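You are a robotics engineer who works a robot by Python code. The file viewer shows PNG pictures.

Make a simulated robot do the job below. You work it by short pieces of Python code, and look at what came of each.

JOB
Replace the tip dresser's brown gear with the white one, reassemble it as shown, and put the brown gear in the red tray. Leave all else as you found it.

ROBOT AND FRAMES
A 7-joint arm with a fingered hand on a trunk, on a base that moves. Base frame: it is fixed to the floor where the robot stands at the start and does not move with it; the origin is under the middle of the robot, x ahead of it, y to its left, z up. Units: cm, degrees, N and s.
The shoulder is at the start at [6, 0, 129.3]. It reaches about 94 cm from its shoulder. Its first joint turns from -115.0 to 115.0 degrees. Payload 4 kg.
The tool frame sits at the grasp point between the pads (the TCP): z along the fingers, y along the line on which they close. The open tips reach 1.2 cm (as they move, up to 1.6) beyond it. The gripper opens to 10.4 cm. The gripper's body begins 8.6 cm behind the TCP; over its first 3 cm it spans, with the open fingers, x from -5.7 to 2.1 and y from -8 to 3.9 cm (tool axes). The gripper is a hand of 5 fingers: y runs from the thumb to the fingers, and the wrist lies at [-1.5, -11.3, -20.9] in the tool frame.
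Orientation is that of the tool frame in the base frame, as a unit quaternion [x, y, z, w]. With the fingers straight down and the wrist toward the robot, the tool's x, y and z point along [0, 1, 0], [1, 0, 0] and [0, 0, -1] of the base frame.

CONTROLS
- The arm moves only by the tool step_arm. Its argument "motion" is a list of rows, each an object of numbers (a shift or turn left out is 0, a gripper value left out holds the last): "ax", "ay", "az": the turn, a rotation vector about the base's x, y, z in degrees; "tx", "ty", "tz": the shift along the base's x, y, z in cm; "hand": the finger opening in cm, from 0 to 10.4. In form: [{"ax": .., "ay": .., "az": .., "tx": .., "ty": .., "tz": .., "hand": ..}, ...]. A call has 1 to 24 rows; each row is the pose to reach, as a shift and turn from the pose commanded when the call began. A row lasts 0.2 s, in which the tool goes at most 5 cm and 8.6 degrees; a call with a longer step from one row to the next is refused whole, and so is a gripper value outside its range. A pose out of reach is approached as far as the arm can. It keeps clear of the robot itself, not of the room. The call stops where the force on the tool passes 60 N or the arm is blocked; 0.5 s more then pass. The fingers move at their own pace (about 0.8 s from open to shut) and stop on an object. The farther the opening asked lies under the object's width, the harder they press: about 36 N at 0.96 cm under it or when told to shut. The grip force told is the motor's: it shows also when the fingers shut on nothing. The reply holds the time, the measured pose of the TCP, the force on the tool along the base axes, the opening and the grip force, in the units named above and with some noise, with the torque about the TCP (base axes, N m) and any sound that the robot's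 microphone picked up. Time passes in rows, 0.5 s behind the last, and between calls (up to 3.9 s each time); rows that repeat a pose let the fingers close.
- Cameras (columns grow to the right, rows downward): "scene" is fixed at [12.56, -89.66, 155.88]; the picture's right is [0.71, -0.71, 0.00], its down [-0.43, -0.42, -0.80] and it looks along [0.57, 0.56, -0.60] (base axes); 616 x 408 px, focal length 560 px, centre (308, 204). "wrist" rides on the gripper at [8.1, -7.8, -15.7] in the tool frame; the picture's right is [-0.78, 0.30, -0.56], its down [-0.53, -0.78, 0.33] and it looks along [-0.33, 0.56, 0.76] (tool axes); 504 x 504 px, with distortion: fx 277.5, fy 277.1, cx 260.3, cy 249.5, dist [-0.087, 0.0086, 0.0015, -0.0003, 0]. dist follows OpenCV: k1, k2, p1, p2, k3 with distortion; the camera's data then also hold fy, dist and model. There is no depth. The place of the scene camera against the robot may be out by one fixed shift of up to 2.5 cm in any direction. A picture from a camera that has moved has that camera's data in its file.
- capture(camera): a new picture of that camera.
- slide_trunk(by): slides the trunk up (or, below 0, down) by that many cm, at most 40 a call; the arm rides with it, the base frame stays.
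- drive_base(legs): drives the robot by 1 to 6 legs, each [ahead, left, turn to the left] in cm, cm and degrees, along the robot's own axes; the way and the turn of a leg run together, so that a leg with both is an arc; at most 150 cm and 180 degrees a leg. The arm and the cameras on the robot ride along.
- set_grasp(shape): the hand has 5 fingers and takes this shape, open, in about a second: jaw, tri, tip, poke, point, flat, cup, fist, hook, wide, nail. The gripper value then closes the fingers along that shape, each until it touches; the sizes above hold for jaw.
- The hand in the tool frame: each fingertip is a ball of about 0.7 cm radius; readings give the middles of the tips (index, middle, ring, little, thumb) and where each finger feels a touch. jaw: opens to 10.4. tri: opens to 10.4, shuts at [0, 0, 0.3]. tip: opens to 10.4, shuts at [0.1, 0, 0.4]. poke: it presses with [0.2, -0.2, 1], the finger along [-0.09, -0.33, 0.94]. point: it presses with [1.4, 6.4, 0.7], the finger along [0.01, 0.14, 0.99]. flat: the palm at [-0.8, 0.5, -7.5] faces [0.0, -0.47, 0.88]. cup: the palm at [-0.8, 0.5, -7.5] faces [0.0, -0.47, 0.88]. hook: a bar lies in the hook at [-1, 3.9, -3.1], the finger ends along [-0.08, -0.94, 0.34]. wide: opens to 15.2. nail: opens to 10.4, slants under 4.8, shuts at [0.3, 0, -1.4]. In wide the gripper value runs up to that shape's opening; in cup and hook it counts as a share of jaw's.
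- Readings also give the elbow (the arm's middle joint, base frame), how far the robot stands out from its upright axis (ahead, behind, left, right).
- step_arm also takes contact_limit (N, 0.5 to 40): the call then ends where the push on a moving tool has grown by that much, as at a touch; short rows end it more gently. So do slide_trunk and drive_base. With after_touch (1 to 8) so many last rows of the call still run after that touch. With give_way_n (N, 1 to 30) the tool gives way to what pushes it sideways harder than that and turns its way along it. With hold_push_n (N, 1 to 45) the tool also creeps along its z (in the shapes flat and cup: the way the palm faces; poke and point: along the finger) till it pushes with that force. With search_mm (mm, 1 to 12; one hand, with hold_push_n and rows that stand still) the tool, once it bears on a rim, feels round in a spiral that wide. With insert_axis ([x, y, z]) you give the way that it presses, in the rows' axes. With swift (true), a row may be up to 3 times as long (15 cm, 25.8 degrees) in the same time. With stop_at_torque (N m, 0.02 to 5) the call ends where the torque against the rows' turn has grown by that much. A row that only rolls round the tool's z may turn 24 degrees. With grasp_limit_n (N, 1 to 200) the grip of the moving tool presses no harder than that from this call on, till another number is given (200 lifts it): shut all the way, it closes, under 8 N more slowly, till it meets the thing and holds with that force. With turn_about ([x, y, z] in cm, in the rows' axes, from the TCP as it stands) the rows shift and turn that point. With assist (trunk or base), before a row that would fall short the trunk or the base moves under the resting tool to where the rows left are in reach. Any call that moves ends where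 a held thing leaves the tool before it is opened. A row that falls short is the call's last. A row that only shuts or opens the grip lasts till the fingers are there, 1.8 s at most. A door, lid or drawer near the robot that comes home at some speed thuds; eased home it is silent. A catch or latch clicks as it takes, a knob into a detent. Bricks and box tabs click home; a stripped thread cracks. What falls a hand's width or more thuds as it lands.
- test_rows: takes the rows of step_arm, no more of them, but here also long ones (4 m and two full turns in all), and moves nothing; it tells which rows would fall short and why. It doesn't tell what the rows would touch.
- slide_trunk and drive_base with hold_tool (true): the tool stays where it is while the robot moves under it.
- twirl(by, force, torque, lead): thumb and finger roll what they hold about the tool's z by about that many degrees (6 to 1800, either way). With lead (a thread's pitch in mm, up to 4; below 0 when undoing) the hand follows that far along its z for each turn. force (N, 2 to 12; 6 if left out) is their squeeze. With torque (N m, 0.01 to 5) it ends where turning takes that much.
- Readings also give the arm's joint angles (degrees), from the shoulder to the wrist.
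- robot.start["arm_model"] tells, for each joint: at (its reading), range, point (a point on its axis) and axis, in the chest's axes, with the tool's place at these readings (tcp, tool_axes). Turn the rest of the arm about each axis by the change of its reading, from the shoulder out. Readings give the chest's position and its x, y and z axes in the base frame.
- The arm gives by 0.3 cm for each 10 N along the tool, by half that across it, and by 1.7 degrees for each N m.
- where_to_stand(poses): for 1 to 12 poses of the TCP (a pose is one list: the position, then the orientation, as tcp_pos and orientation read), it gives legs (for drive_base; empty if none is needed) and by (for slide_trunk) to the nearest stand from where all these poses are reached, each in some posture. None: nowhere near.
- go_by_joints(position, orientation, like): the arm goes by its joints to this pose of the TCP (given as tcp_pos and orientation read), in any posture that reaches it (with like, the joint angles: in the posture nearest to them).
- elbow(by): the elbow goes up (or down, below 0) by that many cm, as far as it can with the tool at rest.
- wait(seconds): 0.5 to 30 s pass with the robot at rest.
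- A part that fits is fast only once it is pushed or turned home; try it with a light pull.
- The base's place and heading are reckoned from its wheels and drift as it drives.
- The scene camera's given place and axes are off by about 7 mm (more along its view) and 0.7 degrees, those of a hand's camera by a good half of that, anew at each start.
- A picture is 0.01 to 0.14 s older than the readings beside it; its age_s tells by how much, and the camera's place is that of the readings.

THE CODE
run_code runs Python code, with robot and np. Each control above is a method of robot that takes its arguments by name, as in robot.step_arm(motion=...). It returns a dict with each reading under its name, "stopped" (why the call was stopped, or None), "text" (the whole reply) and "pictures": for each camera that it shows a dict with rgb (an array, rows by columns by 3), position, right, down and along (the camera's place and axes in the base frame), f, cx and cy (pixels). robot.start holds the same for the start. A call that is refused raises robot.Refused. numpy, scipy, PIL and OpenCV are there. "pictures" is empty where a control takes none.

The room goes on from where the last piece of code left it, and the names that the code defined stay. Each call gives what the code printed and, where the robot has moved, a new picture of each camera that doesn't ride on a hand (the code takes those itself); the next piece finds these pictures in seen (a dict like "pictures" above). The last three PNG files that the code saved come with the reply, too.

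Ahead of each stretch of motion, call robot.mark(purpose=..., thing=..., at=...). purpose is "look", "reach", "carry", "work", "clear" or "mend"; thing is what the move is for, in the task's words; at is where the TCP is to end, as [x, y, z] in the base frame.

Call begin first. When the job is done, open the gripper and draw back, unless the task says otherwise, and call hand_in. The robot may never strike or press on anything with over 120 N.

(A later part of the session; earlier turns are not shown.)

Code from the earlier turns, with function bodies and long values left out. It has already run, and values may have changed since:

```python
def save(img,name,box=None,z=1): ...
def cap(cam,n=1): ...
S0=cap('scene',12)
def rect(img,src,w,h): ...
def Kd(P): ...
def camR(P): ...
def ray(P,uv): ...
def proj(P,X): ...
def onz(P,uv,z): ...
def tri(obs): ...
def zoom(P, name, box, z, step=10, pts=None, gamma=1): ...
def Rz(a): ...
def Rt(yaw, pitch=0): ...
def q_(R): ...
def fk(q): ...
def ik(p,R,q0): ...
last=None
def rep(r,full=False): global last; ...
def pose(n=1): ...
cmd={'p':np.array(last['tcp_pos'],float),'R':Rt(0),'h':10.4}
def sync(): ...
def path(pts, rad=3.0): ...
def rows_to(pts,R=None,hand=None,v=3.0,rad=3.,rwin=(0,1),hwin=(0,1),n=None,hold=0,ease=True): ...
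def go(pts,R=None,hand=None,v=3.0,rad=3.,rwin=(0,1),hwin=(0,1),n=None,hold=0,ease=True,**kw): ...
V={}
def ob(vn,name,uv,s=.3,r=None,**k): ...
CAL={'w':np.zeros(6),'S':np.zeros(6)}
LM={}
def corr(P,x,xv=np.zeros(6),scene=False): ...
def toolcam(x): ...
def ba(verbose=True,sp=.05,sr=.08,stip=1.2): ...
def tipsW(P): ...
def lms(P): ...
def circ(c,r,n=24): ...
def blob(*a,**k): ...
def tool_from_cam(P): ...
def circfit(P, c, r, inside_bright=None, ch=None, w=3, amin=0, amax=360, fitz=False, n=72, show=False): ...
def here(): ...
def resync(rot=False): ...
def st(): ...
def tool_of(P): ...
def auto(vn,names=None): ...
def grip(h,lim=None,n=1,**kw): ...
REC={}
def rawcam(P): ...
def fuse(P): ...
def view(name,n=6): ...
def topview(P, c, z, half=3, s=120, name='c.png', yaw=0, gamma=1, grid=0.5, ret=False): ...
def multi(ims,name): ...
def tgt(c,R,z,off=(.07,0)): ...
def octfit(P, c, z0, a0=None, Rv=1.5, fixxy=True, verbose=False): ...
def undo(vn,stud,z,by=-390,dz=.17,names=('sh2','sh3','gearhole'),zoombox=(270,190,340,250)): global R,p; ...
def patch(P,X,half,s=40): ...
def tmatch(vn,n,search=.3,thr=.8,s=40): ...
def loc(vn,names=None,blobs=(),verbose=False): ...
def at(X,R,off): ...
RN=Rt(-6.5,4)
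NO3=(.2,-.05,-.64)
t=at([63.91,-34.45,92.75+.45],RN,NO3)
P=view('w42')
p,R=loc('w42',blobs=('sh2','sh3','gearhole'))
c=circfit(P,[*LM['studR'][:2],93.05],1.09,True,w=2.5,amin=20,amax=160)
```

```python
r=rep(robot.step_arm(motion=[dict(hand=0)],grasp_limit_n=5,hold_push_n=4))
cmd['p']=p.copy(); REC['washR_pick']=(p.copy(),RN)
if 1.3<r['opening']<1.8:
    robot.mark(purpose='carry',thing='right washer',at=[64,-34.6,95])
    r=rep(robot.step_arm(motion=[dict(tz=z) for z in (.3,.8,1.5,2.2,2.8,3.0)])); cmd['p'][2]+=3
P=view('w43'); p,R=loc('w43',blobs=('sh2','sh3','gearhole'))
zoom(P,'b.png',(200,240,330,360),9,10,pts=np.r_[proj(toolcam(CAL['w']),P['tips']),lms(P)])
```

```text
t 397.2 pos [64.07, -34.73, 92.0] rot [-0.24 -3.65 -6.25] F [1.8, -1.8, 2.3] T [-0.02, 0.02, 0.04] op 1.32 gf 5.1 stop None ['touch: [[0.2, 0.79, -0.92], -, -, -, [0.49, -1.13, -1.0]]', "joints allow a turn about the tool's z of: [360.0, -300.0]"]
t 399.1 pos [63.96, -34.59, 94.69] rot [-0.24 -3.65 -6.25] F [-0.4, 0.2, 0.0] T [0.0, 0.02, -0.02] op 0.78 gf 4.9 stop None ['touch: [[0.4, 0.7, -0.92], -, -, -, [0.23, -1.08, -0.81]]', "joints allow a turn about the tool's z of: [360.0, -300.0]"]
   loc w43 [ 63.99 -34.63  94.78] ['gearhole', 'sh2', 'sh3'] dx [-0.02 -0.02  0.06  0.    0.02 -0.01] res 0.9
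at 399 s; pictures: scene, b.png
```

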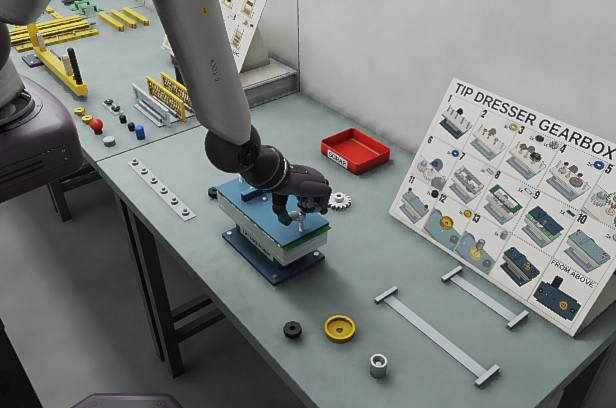

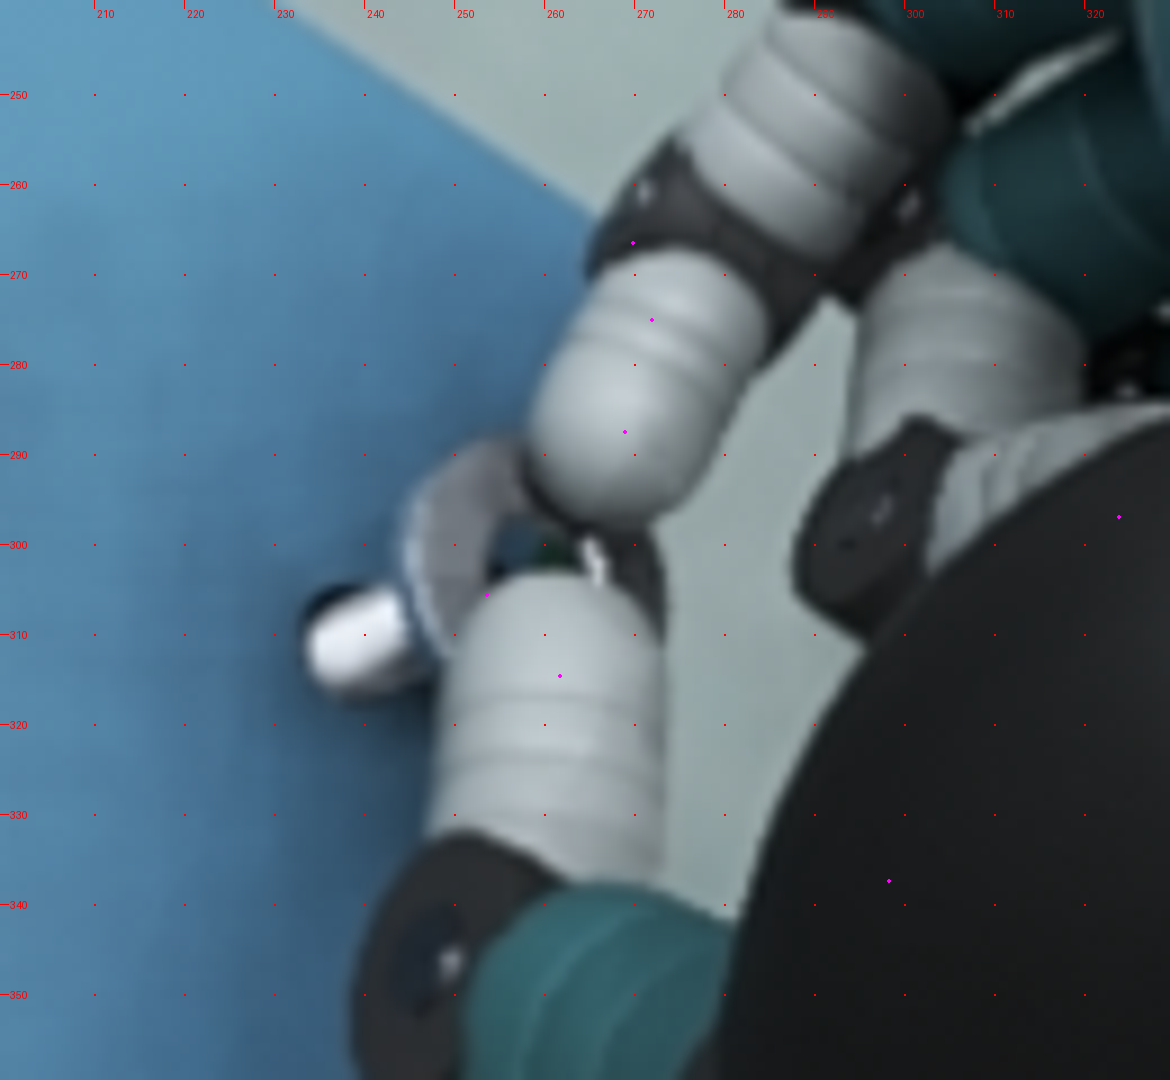

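```python
S=cap('scene',6); zoom(S,'c.png',(260,185,340,255),12)
cmd['p']=p.copy()
robot.mark(purpose='carry',thing='right washer',at=[53,-51,81.6])
RW=Rt(-25,4)
go([p+[0,0,.8],[59,-46,95],[53,-51,90],[53,-51,82.6]],RW,v=2.2,rad=3,rwin=(.2,.85))
P=view('w44')
zoom(P,'b.png',(200,240,330,360),9,10,pts=np.r_[proj(toolcam(CAL['w']),P['tips'])])
```

```text
t 403.2 pos [52.82, -51.02, 82.83] rot [ -0.9   -3.84 -24.58] F [-1.1, -0.2, -0.8] T [0.0, -0.03, 0.0] op 0.01 gf 5.2 stop None ['touch: [-, -, -, -, [0.23, -0.56, -0.92]]', "joints allow a turn about the tool's z of: [360.0, -290.0]"]
   err [-0.18 -0.02  0.23] [-0.02  0.11  0.41] q [76.1, 76.4, 3.3, 94.6, -58.0, -33.1, 8.8]
at 403 s; pictures: scene, c.png, b.png
```

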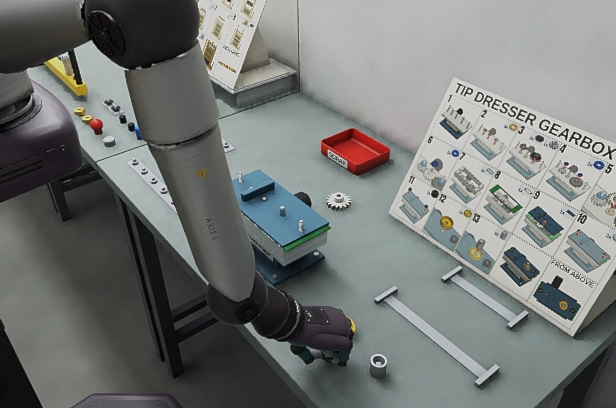

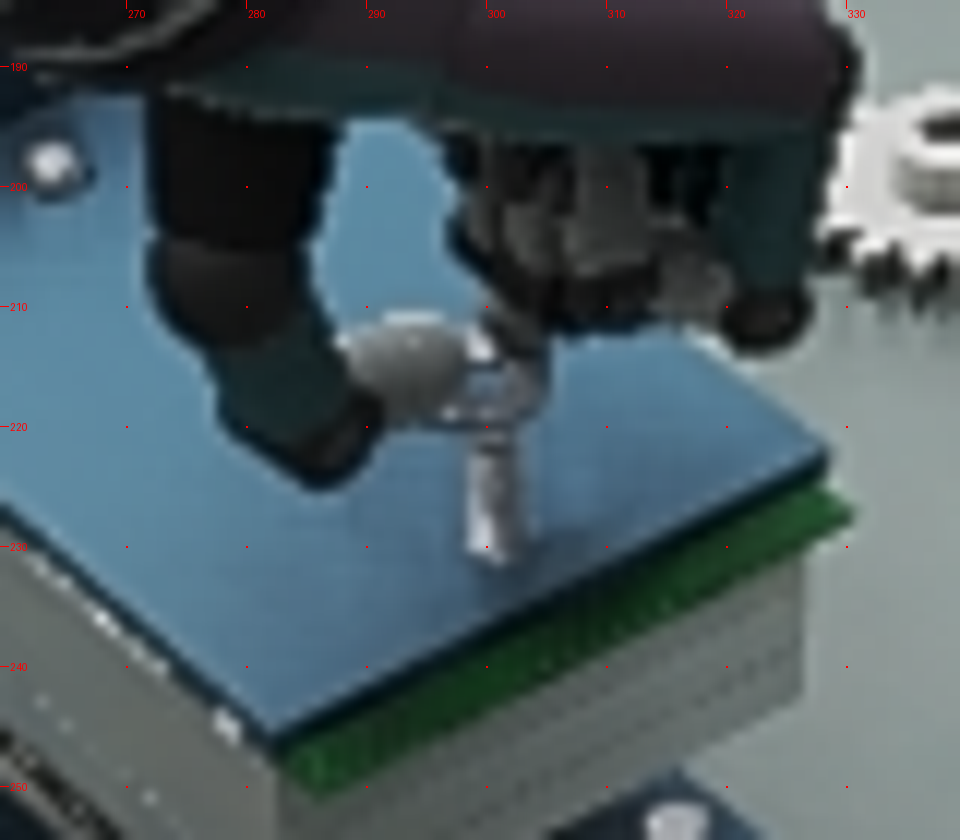

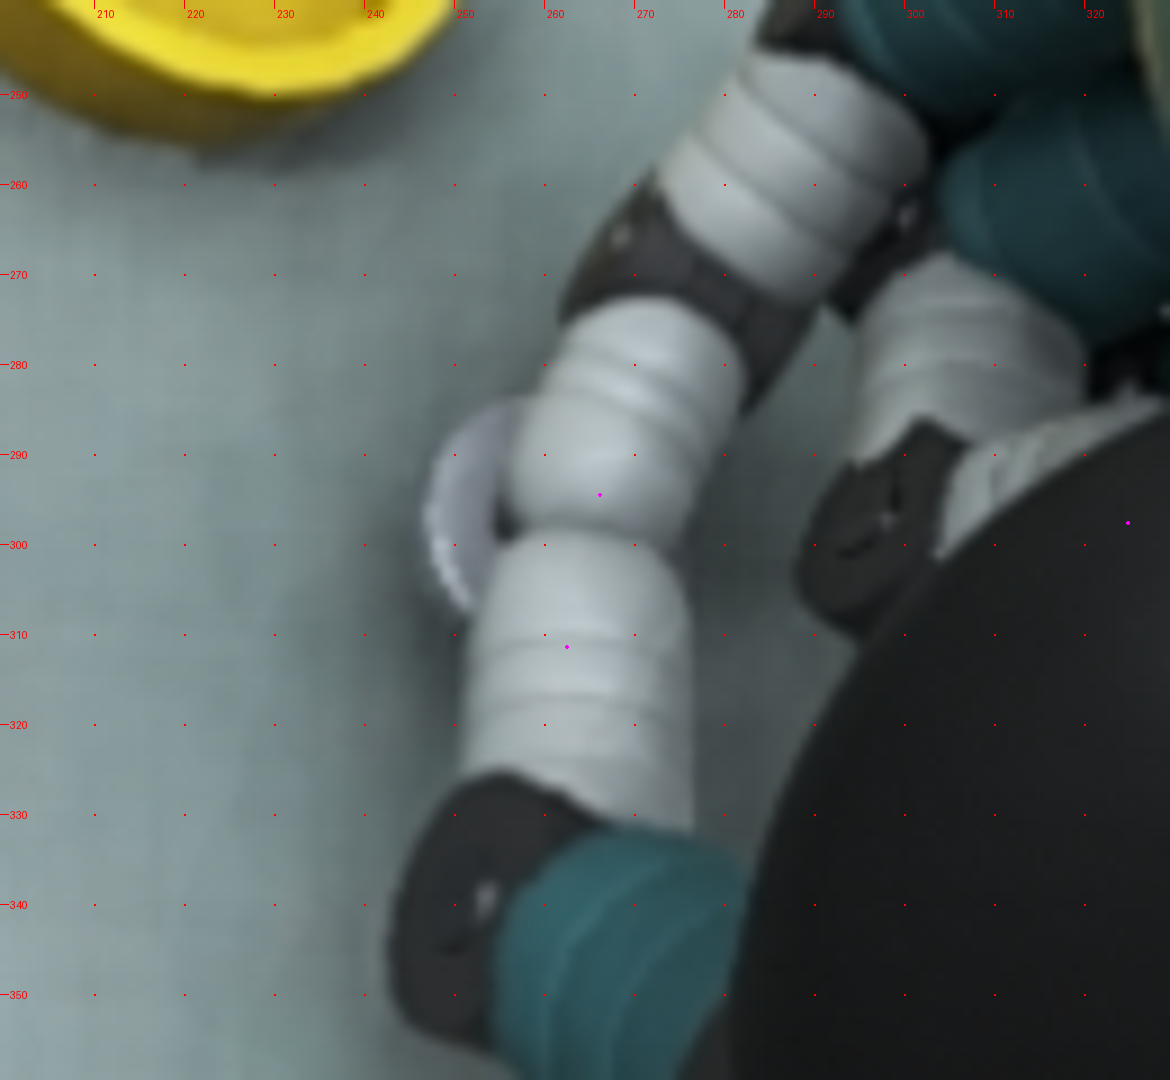

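```python
go([53,-51,81.0],v=.25,ease=False,contact_limit=1.8)
robot.mark(purpose='clear',thing='right washer',at=[53,-51,85])
grip(2.8)
P=view('w45')
zoom(P,'b.png',(200,240,330,360),9,10,pts=np.r_[proj(toolcam(CAL['w']),P['tips'])])
```

```text
t 405.2 pos [52.93, -51.04, 81.54] rot [ -0.9   -3.84 -24.58] F [0.8, 0.5, 1.3] T [-0.02, 0.02, 0.01] op 0.01 gf 5.0 stop stopped in row 7: the force on the tool changed by as much as was asked; the commanded pose now lies on the row's line, as far along as the tool got ['touch: [-, -, -, -, [0.17, -0.54, -0.89]]', "joints allow a turn about the tool's z of: [360.0, -290.0]", "stopped in row 7: the force on the tool changed by as much as was asked; the commanded pose now lies on the row's line, as far along as the tool got"]
   err [-0.07 -0.04  0.54] [-0.02  0.11  0.41] q [76.0, 78.4, 3.0, 92.9, -57.8, -33.4, 8.6]
t 406.7 pos [52.96, -50.99, 81.57] rot [ -0.9   -3.84 -24.58] F [0.2, 0.5, 1.0] T [-0.01, 0.01, 0.01] op 3.12 gf 0.1 stop None ['mean force: [-0.05, 0.09, 0.17]', 'touch: [-, -, -, -, [0.2, -2.2, -0.93]]', "joints allow a turn about the tool's z of: [360.0, -290.0]"]
   tips [[0.24, 2.15, -1.43], [0.26, -2.44, -1.56]]
at 407 s; pictures: scene, b.png
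```

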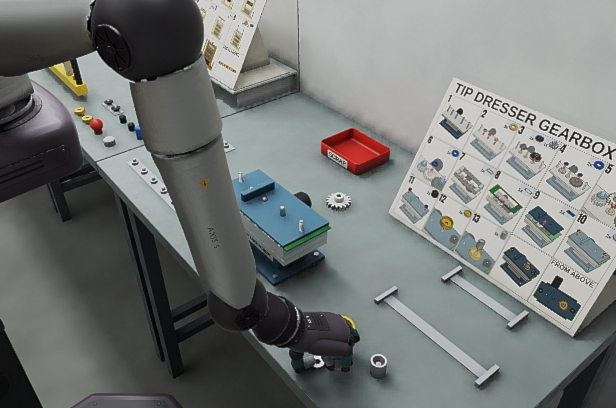

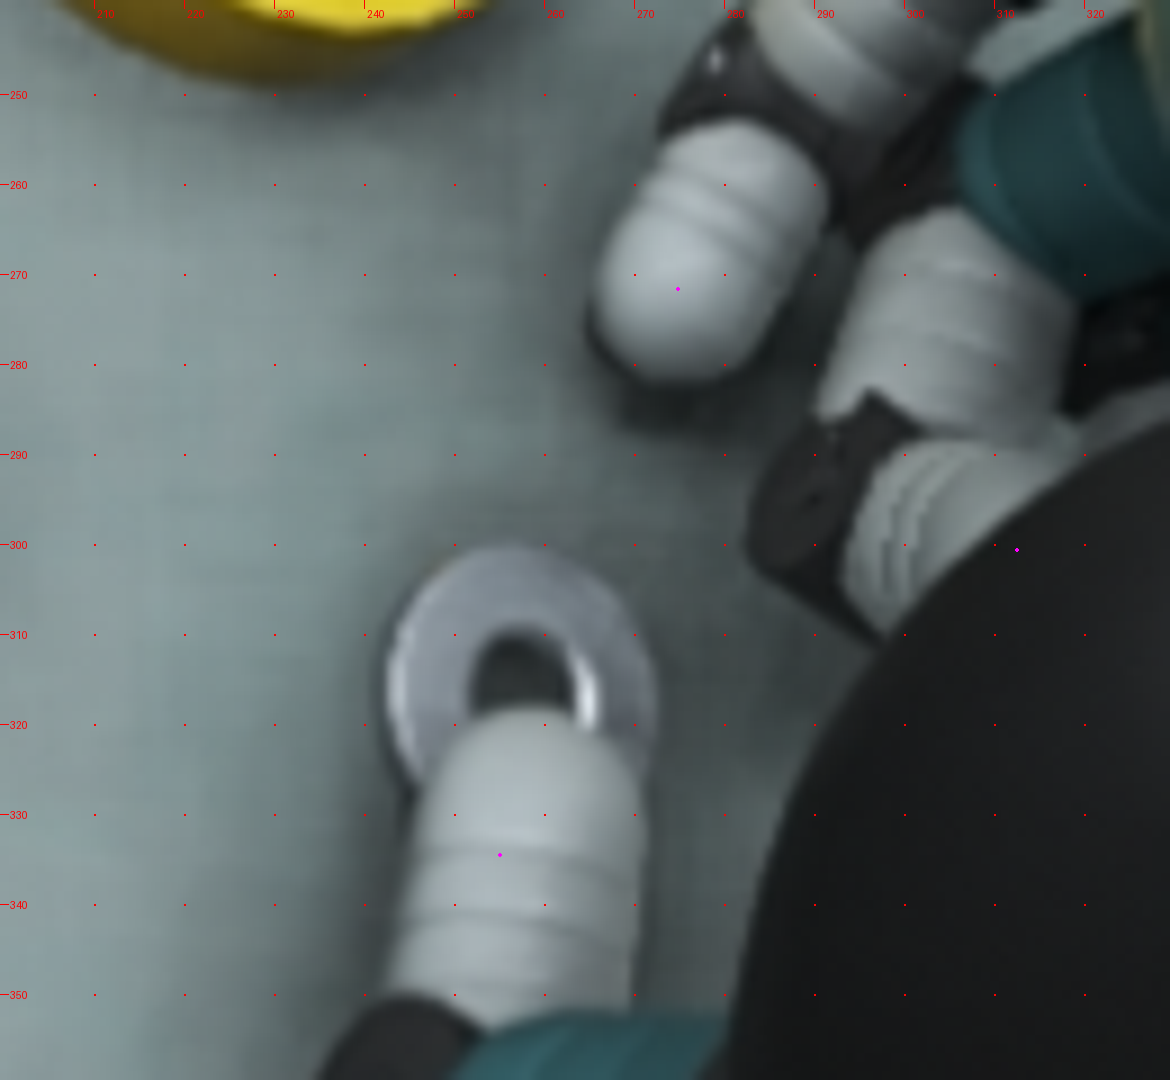

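```python
robot.mark(purpose='mend',thing='right washer',at=[53,-51,82.7])
cmd['p']=np.array([53,-51,81.56])
go([53,-51,82.8],v=.6)
P=view('w46')
zoom(P,'b.png',(200,240,330,360),9,10,pts=np.r_[proj(toolcam(CAL['w']),P['tips'])])
S=cap('scene',6); zoom(S,'c.png',(275,320,365,390),12)
```

```text
t 408.0 pos [52.89, -51.18, 82.64] rot [ -0.98  -3.76 -24.68] F [0.0, 0.2, -0.2] T [0.0, -0.02, -0.05] op 2.8 gf 0.0 stop None ['touch: [-, -, -, -, [0.33, -2.02, -0.69]]', "joints allow a turn about the tool's z of: [360.0, -290.0]"]
   err [-0.11 -0.18 -0.16] [-0.08  0.2   0.31] q [75.9, 76.6, 3.1, 94.5, -57.9, -33.2, 8.9]
at 408 s; pictures: scene, b.png, c.png
```

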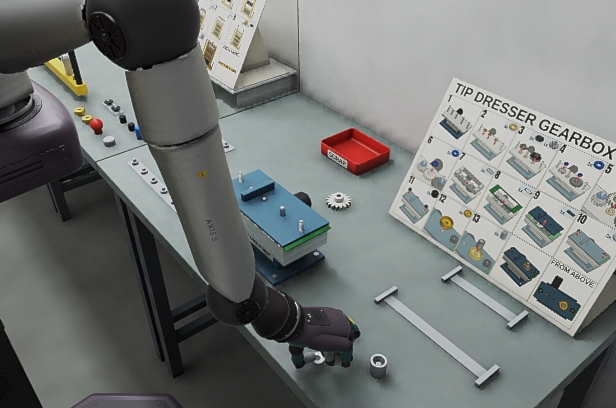

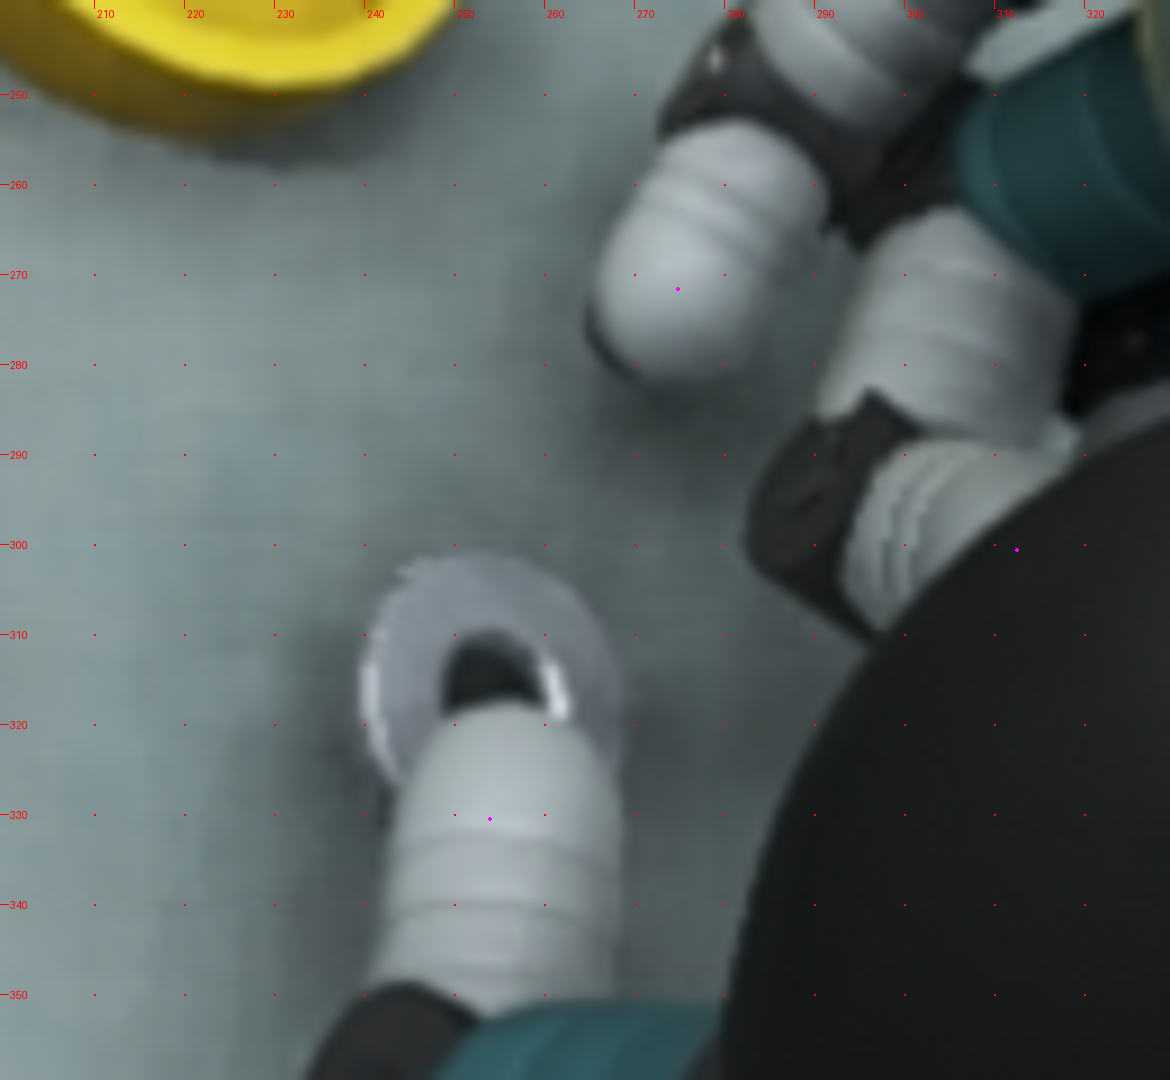

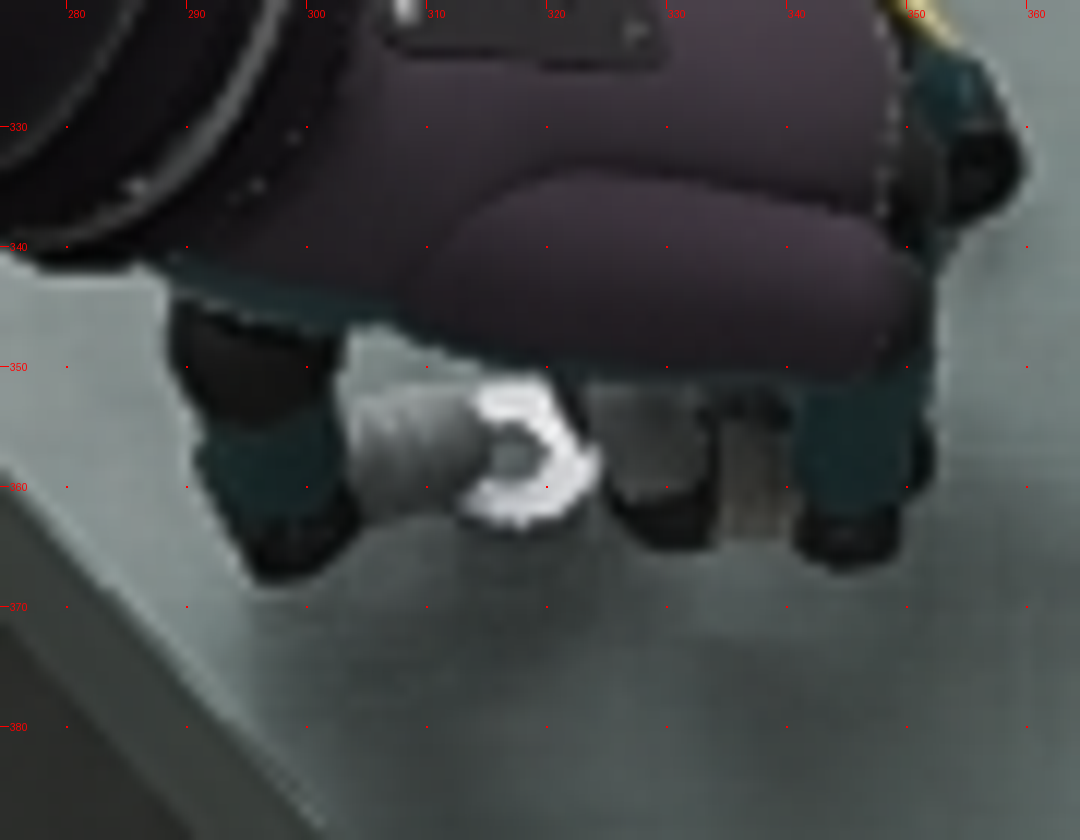

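```python
p,R=tool_of(V['w46'])
for dz in (.6,.75,.9,1.05):
    x0=onz(V['w46'],(254.3,317.2),p[2]+dz)
    c=circfit(V['w46'],x0,1.1,None,w=2,amin=-110,amax=70);print(c,R.T@(c[0]-p))
print(R.T@(tri([(V['w46'],(254.3,317.2)),(S0,(317,356.7))])[0]-p))
WO=np.array([.42,-1.1,-.75])
t=at([*LM['p2'][:2],83.55+.9],RN,WO); print(t)
robot.mark(purpose='mend',thing='right washer',at=[float(t[0]),float(t[1]),82.3])
go([[53,-51,92],[58,-44,97],[63,-35,97]],RN,v=2.6,rad=3,rwin=(.3,1))
go([[63.5,-10,97],[t[0],t[1],93],t],v=2.8,rad=4)
P=view('w47'); p,R=loc('w47')
zoom(P,'a.png',(0,0,504,504),2,0,pts=lms(P))
zoom(P,'b.png',(200,260,330,380),9,10,pts=np.r_[proj(toolcam(CAL['w']),P['tips']),lms(P)])
```

```text
(array([ 51.88, -50.42,  83.24]), 1.121, 0.014, 71) [ 0.16 -1.15 -0.68]
(array([ 51.85, -50.31,  83.39]), 1.109, 0.015, 71) [ 0.24 -1.22 -0.83]
(array([ 51.82, -50.21,  83.54]), 1.098, 0.015, 71) [ 0.32 -1.28 -0.99]
(array([ 51.78, -50.1 ,  83.69]), 1.086, 0.015, 71) [ 0.41 -1.35 -1.14]
[ 0.31 -1.16 -0.85]
[60.81  0.31 83.78]
t 411.5 pos [62.94, -34.96, 97.01] rot [-0.32 -3.41 -6.41] F [-0.9, 0.2, -0.1] T [0.0, -0.02, 0.02] op 2.8 gf 0.1 stop None ['touch: [-, -, -, -, [0.34, -1.99, -0.79]]', "joints allow a turn about the tool's z of: [80.0, -310.0]"]
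   err [-0.06  0.04  0.01] [-0.07  0.59  0.09] q [59.0, 50.7, 8.8, 119.3, -52.5, -28.7, 5.9]
t 417.0 pos [60.74, 0.38, 83.74] rot [-0.41 -3.33 -6.41] F [-0.2, 0.0, 0.3] T [-0.02, -0.02, 0.04] op 2.82 gf 0.0 stop None ['touch: [-, -, -, -, [0.21, -1.99, -0.8]]', "joints allow a turn about the tool's z of: [260.0, -360.0]"]
   err [-0.07  0.07 -0.04] [-0.14  0.68  0.08] q [-3.1, 81.7, 16.8, 124.4, 21.8, -69.8, -10.1]
   loc w47 [60.74  0.43 83.78] ['gearhole', 'qNR', 'qFR'] dx [-0.    0.05  0.04 -0.03  0.03 -0.01] res 0.9
at 417 s; pictures: scene, a.png, b.png
```

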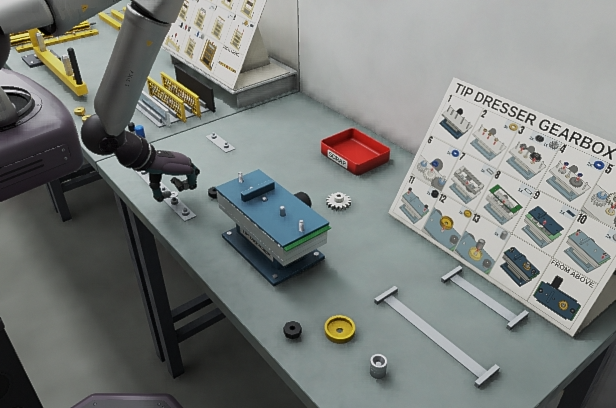

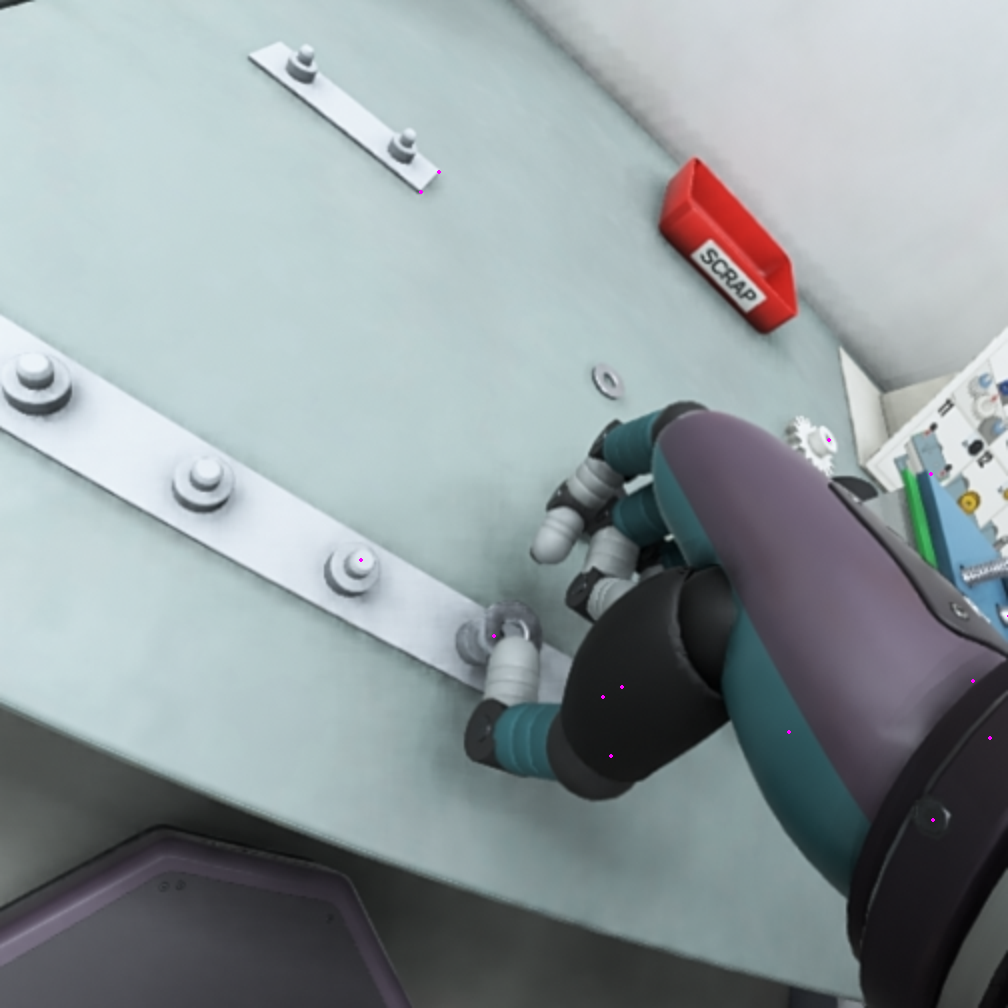

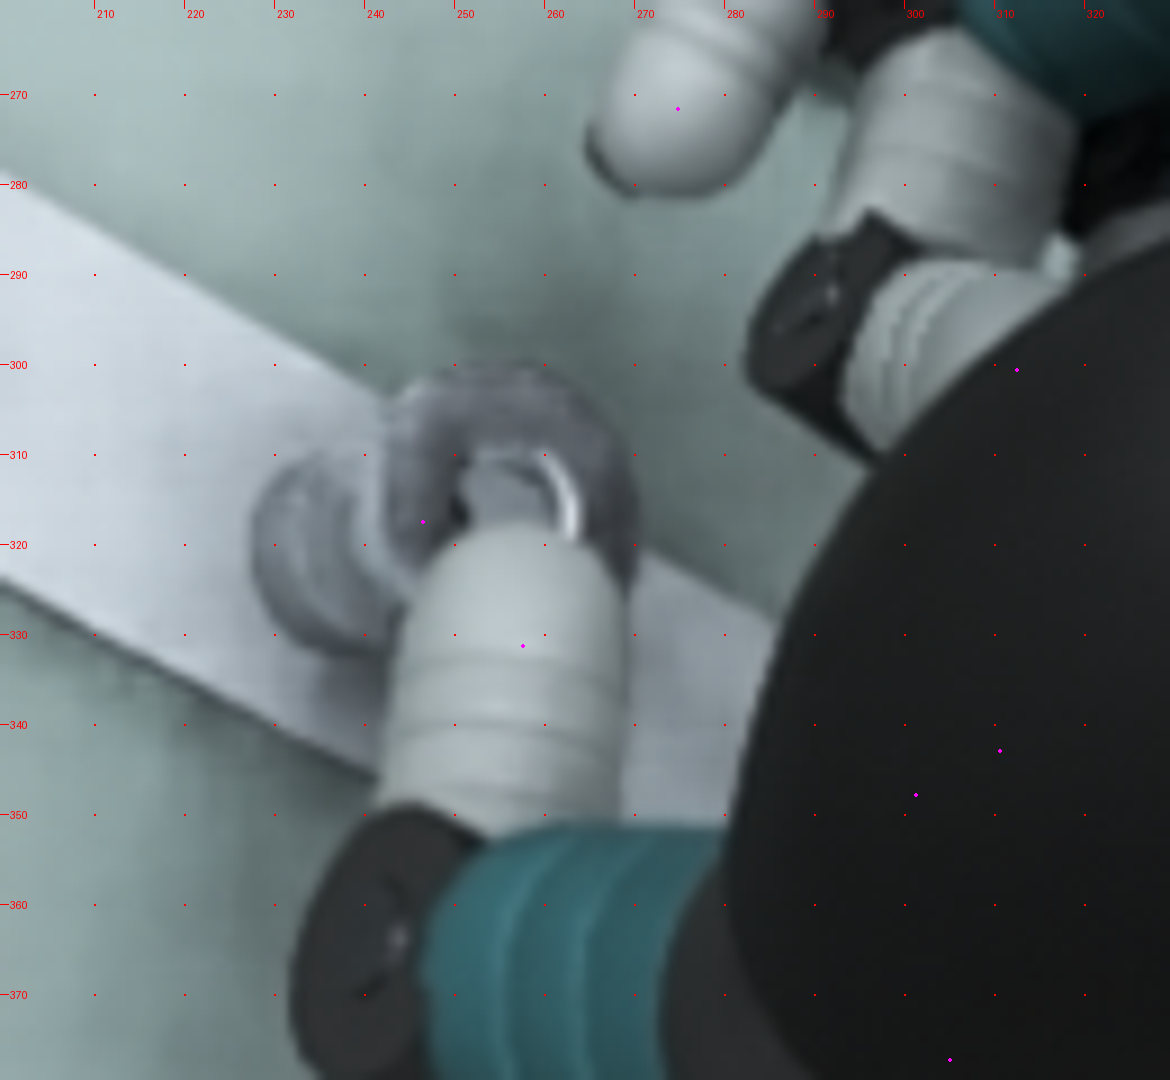

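```python
P=V['w47']
print(circfit(P,[*LM['p3'][:2],82.92],.78,None,w=2),LM['p3'])
print(circfit(P,[*LM['p2'][:2],82.92],.78,None,w=1.5,amin=60,amax=160),LM['p2'])
for dz in (.7,.8,.9):
    x0=onz(P,(256.7,316.6),p[2]+dz)
    c=circfit(P,x0,1.1,None,w=2,amin=-120,amax=60);print(x0,c,R.T@(c[0]-p))
S=cap('scene',6); zoom(S,'c.png',(140,165,210,225),14,pts=proj(S0,[LM['p2'],LM['p1'],x0]))
```

```text
(array([60.22,  5.85, 82.92]), 0.753, 0.007, 52) [60.27  5.89 83.51]
(array([59.76,  0.8 , 82.92]), 0.873, 0.009, 60) [59.71  0.86 83.54]
[59.65  0.66 84.48] (array([59.71,  0.65, 84.48]), 1.106, 0.015, 62) [ 0.1  -1.01 -0.76]
[59.61  0.72 84.58] (array([59.66,  0.71, 84.58]), 1.096, 0.014, 64) [ 0.16 -1.05 -0.87]
[59.56  0.78 84.68] (array([59.62,  0.77, 84.68]), 1.089, 0.015, 63) [ 0.21 -1.09 -0.97]
at 417 s; pictures: c.png
```

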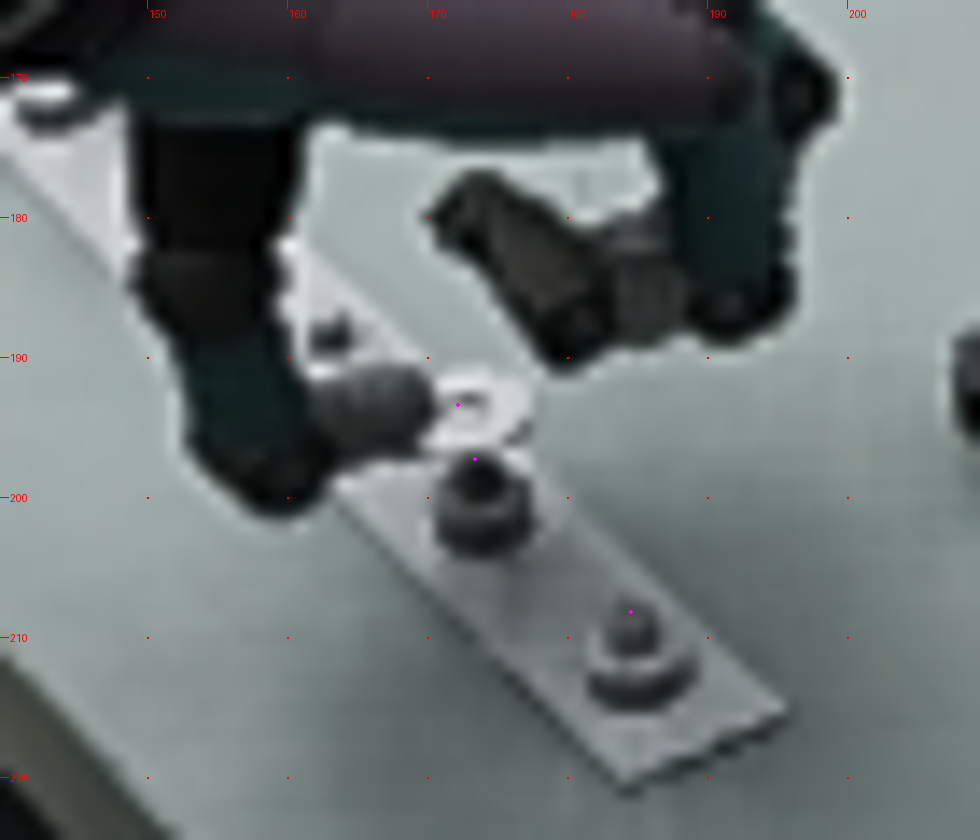

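```python
cmd['p']=p.copy()
go([p+[-.03,.1,-.3],p+[-.03,.1,-1.6]],v=.22,rad=.1,ease=False,contact_limit=2.5)
P=view('w48'); p,R=loc('w48')
zoom(P,'b.png',(200,260,330,380),9,10,pts=np.r_[proj(toolcam(CAL['w']),P['tips']),lms(P)])
S=cap('scene',6); zoom(S,'c.png',(140,165,210,225),14)
```

```text
t 419.4 pos [60.83, 0.47, 82.34] rot [-0.41 -3.33 -6.41] F [1.5, 0.1, 0.6] T [0.05, 0.0, 0.01] op 2.91 gf 0.0 stop stopped in row 8: the force on the tool changed by as much as was asked; the commanded pose now lies on the row's line, as far along as the tool got ['touch: [-, -, -, -, [0.24, -1.99, -0.94]]', "joints allow a turn about the tool's z of: [260.0, -360.0]", "stopped in row 8: the force on the tool changed by as much as was asked; the commanded pose now lies on the row's line, as far along as the tool got"]
   err [ 0.12 -0.06  0.16] [-0.14  0.68  0.08] q [-3.5, 84.0, 16.2, 122.2, 21.2, -69.9, -9.7]
   loc w48 [60.79  0.51 82.34] ['gearhole', 'qNR', 'qFR'] dx [-0.03  0.1   0.01 -0.05  0.   -0.02] res 1.3
at 419 s; pictures: scene, b.png, c.png
```

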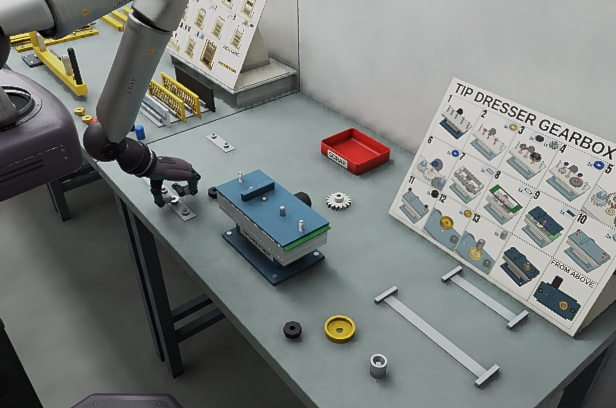

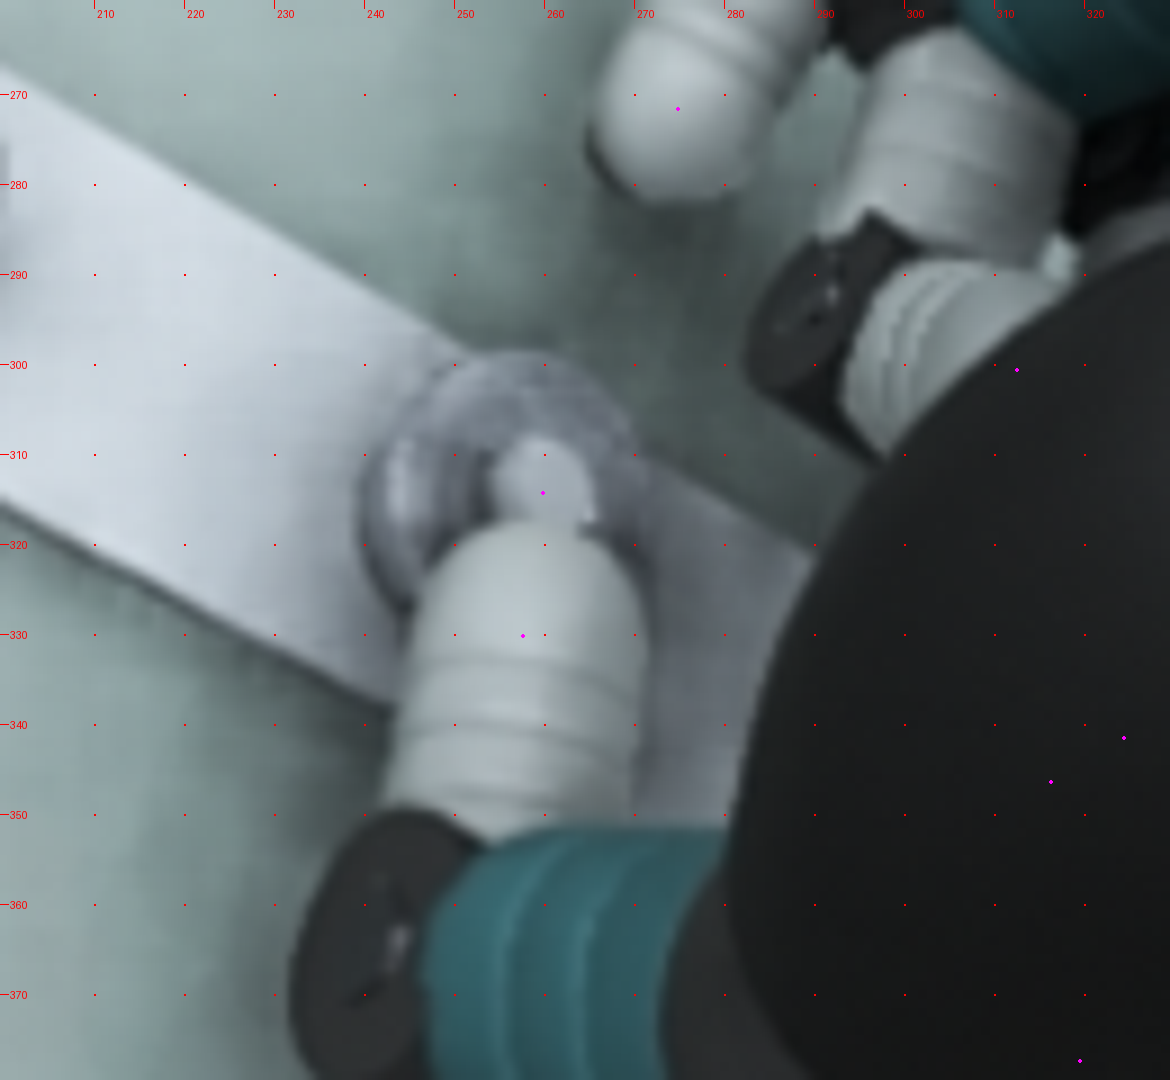

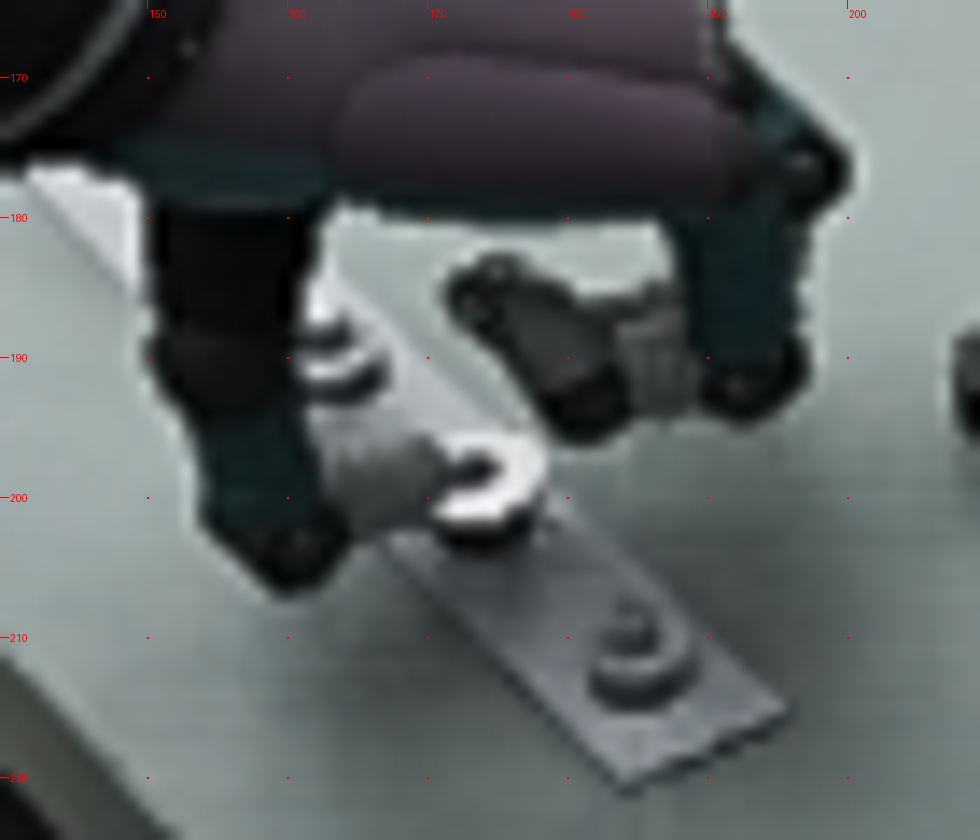

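```python
cmd['p']=p.copy()
go(p+Rz(-6.5)@[-.9,0,-.03],n=6,ease=False,contact_limit=12)
P=view('w49'); p,R=loc('w49')
zoom(P,'b.png',(200,260,330,380),9,10,pts=np.r_[proj(toolcam(CAL['w']),P['tips']),lms(P)])
S=cap('scene',6); zoom(S,'c.png',(140,165,210,225),14)
```

```text
t 421.2 pos [59.9, 0.43, 82.22] rot [-0.41 -3.33 -6.41] F [-1.2, -1.1, -0.8] T [0.0, -0.01, 0.0] op 2.91 gf 0.0 stop None ["joints allow a turn about the tool's z of: [260.0, -340.0]"]
   err [ 0.   -0.18 -0.09] [-0.14  0.68  0.08] q [-3.9, 84.8, 16.3, 123.0, 21.2, -71.5, -9.1]
   loc w49 [59.88  0.55 82.28] ['gearhole', 'qNR', 'qFR'] dx [-0.01  0.06  0.04 -0.05  0.03 -0.  ] res 1.5
at 421 s; pictures: scene, b.png, c.png
```

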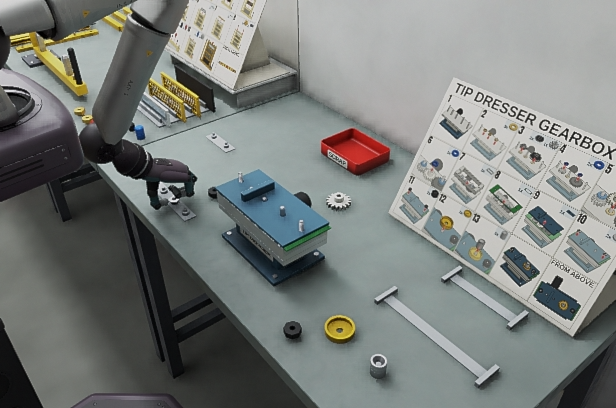

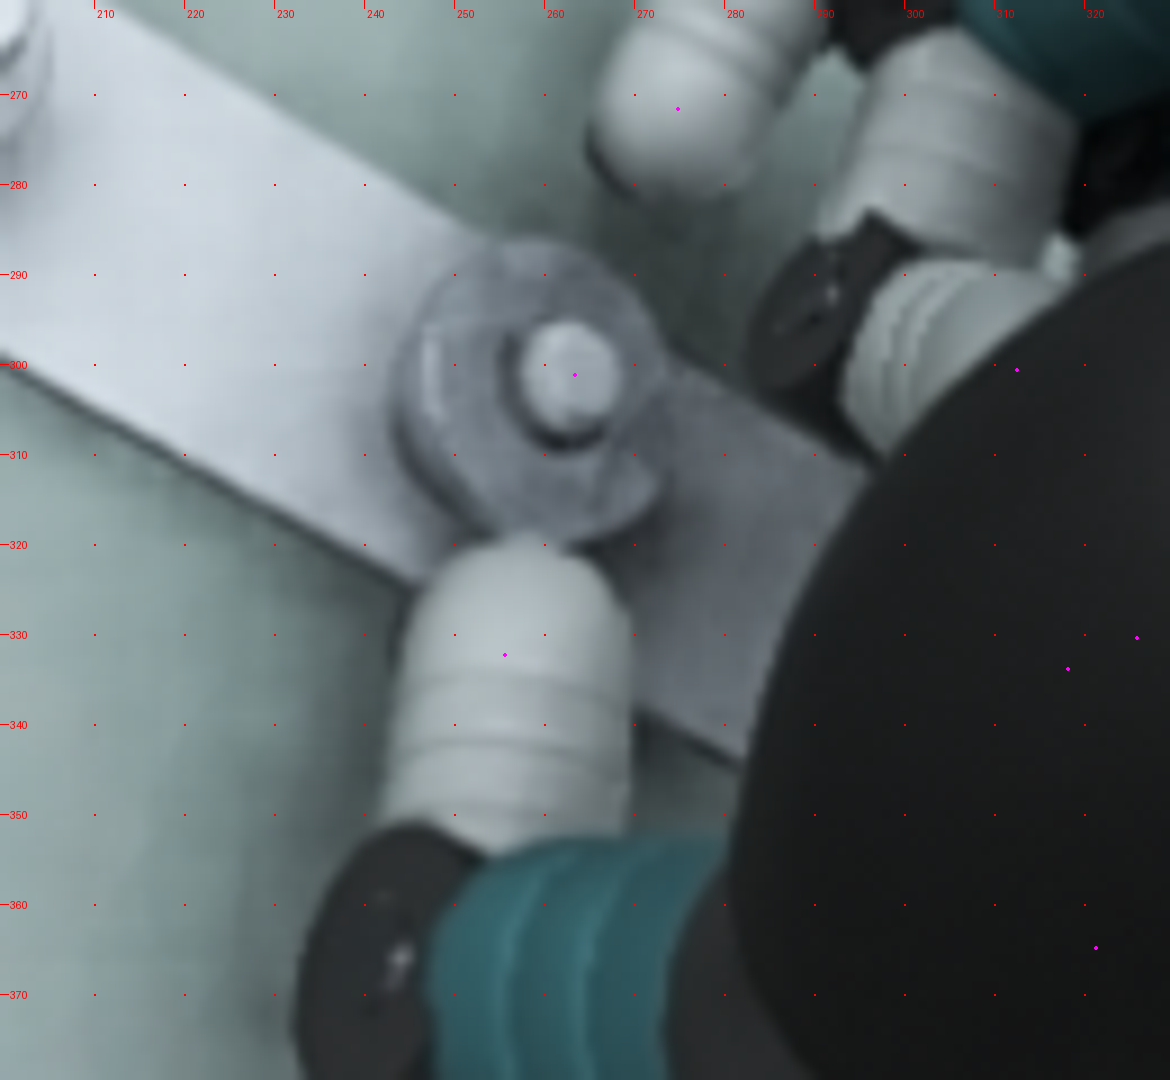

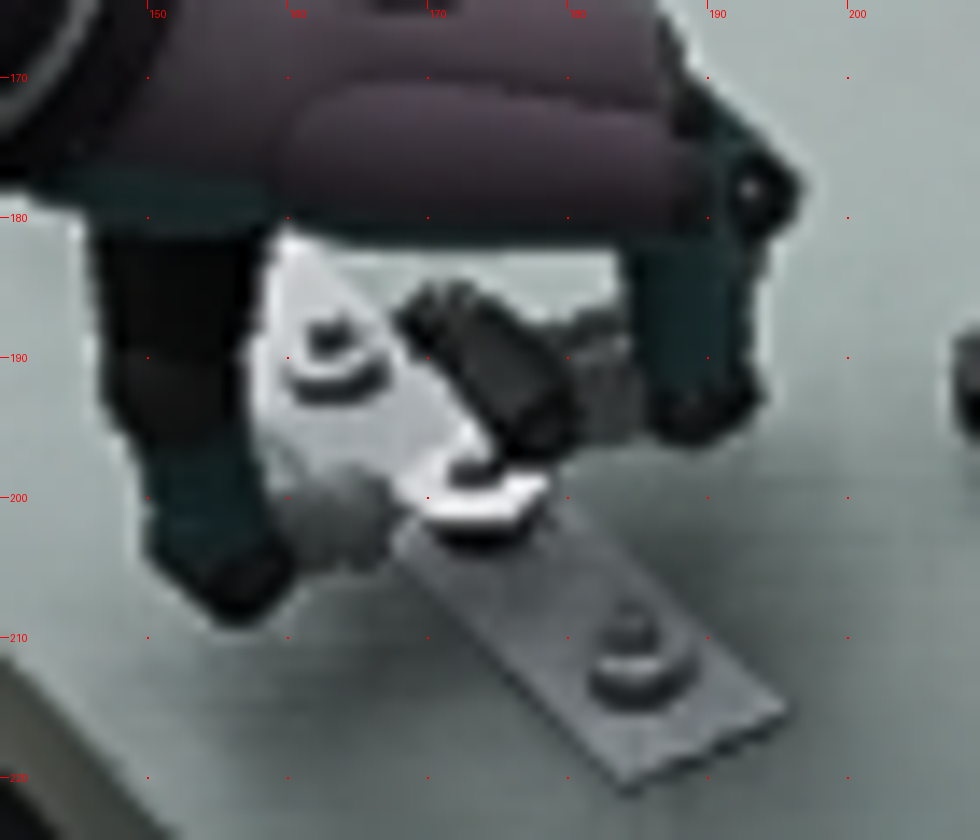

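```python
c=circfit(V['w49'],[*LM['p2'][:2],83.22],1.1,None,w=2,amin=-120,amax=100);print(c)
REC['washR_park']=(p.copy(),RN)
cmd['p']=p.copy()
robot.mark(purpose='clear',thing='right washer',at=[61,-5,99])
go([p+[0,0,12],[61.5,-6,100]],Rt(15),v=3.6,rad=4,rwin=(.3,1))
robot.mark(purpose='reach',thing='cover',at=[65.37,-21.22,94.2])
rep(robot.set_grasp(shape='tri'));print(last['fingertips'])
ims=[topview(V[v],[65.37,-21.22],94.4,4.2,60,yaw=-6.5,ret=True) for v in ('w3','w11','w17')];multi(ims,'a.png')
rows,_,_=rows_to([[65.37,-21.22,100],[65.37,-21.22,96.8]],Rt(83.5),hand=2.2,v=3)
print(len(rows),robot.test_rows(motion=rows)['text'])
```

```text
(array([59.71,  0.82, 83.22]), 1.128, 0.013, 65)
t 423.4 pos [61.57, -6.1, 100.04] rot [ 0.16  0.33 15.37] F [0.5, 0.2, 0.3] T [0.0, 0.0, 0.0] op 2.9 gf 0.1 stop None ["joints allow a turn about the tool's z of: [350.0, -40.0]"]
   err [ 0.07 -0.1   0.04] [0.12 0.34 0.37] q [20.0, 41.3, 15.9, 141.3, -8.9, -35.2, -17.5]
t 424.3 pos [61.6, -6.09, 100.04] rot [ 0.    0.32 15.27] F [-0.3, -0.2, 0.3] T [0.01, -0.04, -0.03] op 9.59 gf 0.2 stop None []
[[0.67, 5.56, 0.4], [-0.81, 5.52, 0.37], [-2.48, -0.74, -5.45], [-3.57, -0.77, -6.18], [0.11, -5.88, 0.16]]
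13 every row is in reach
fingertips at the last pose, as now bent (base frame): [[65.1, -15.6, 96.4], [66.9, -15.5, 96.4], [67.8, -22.2, 102.3], [68.9, -22.5, 103.0], [64.7, -27.2, 96.8]]
at 426 s; pictures: scene, a.png
```

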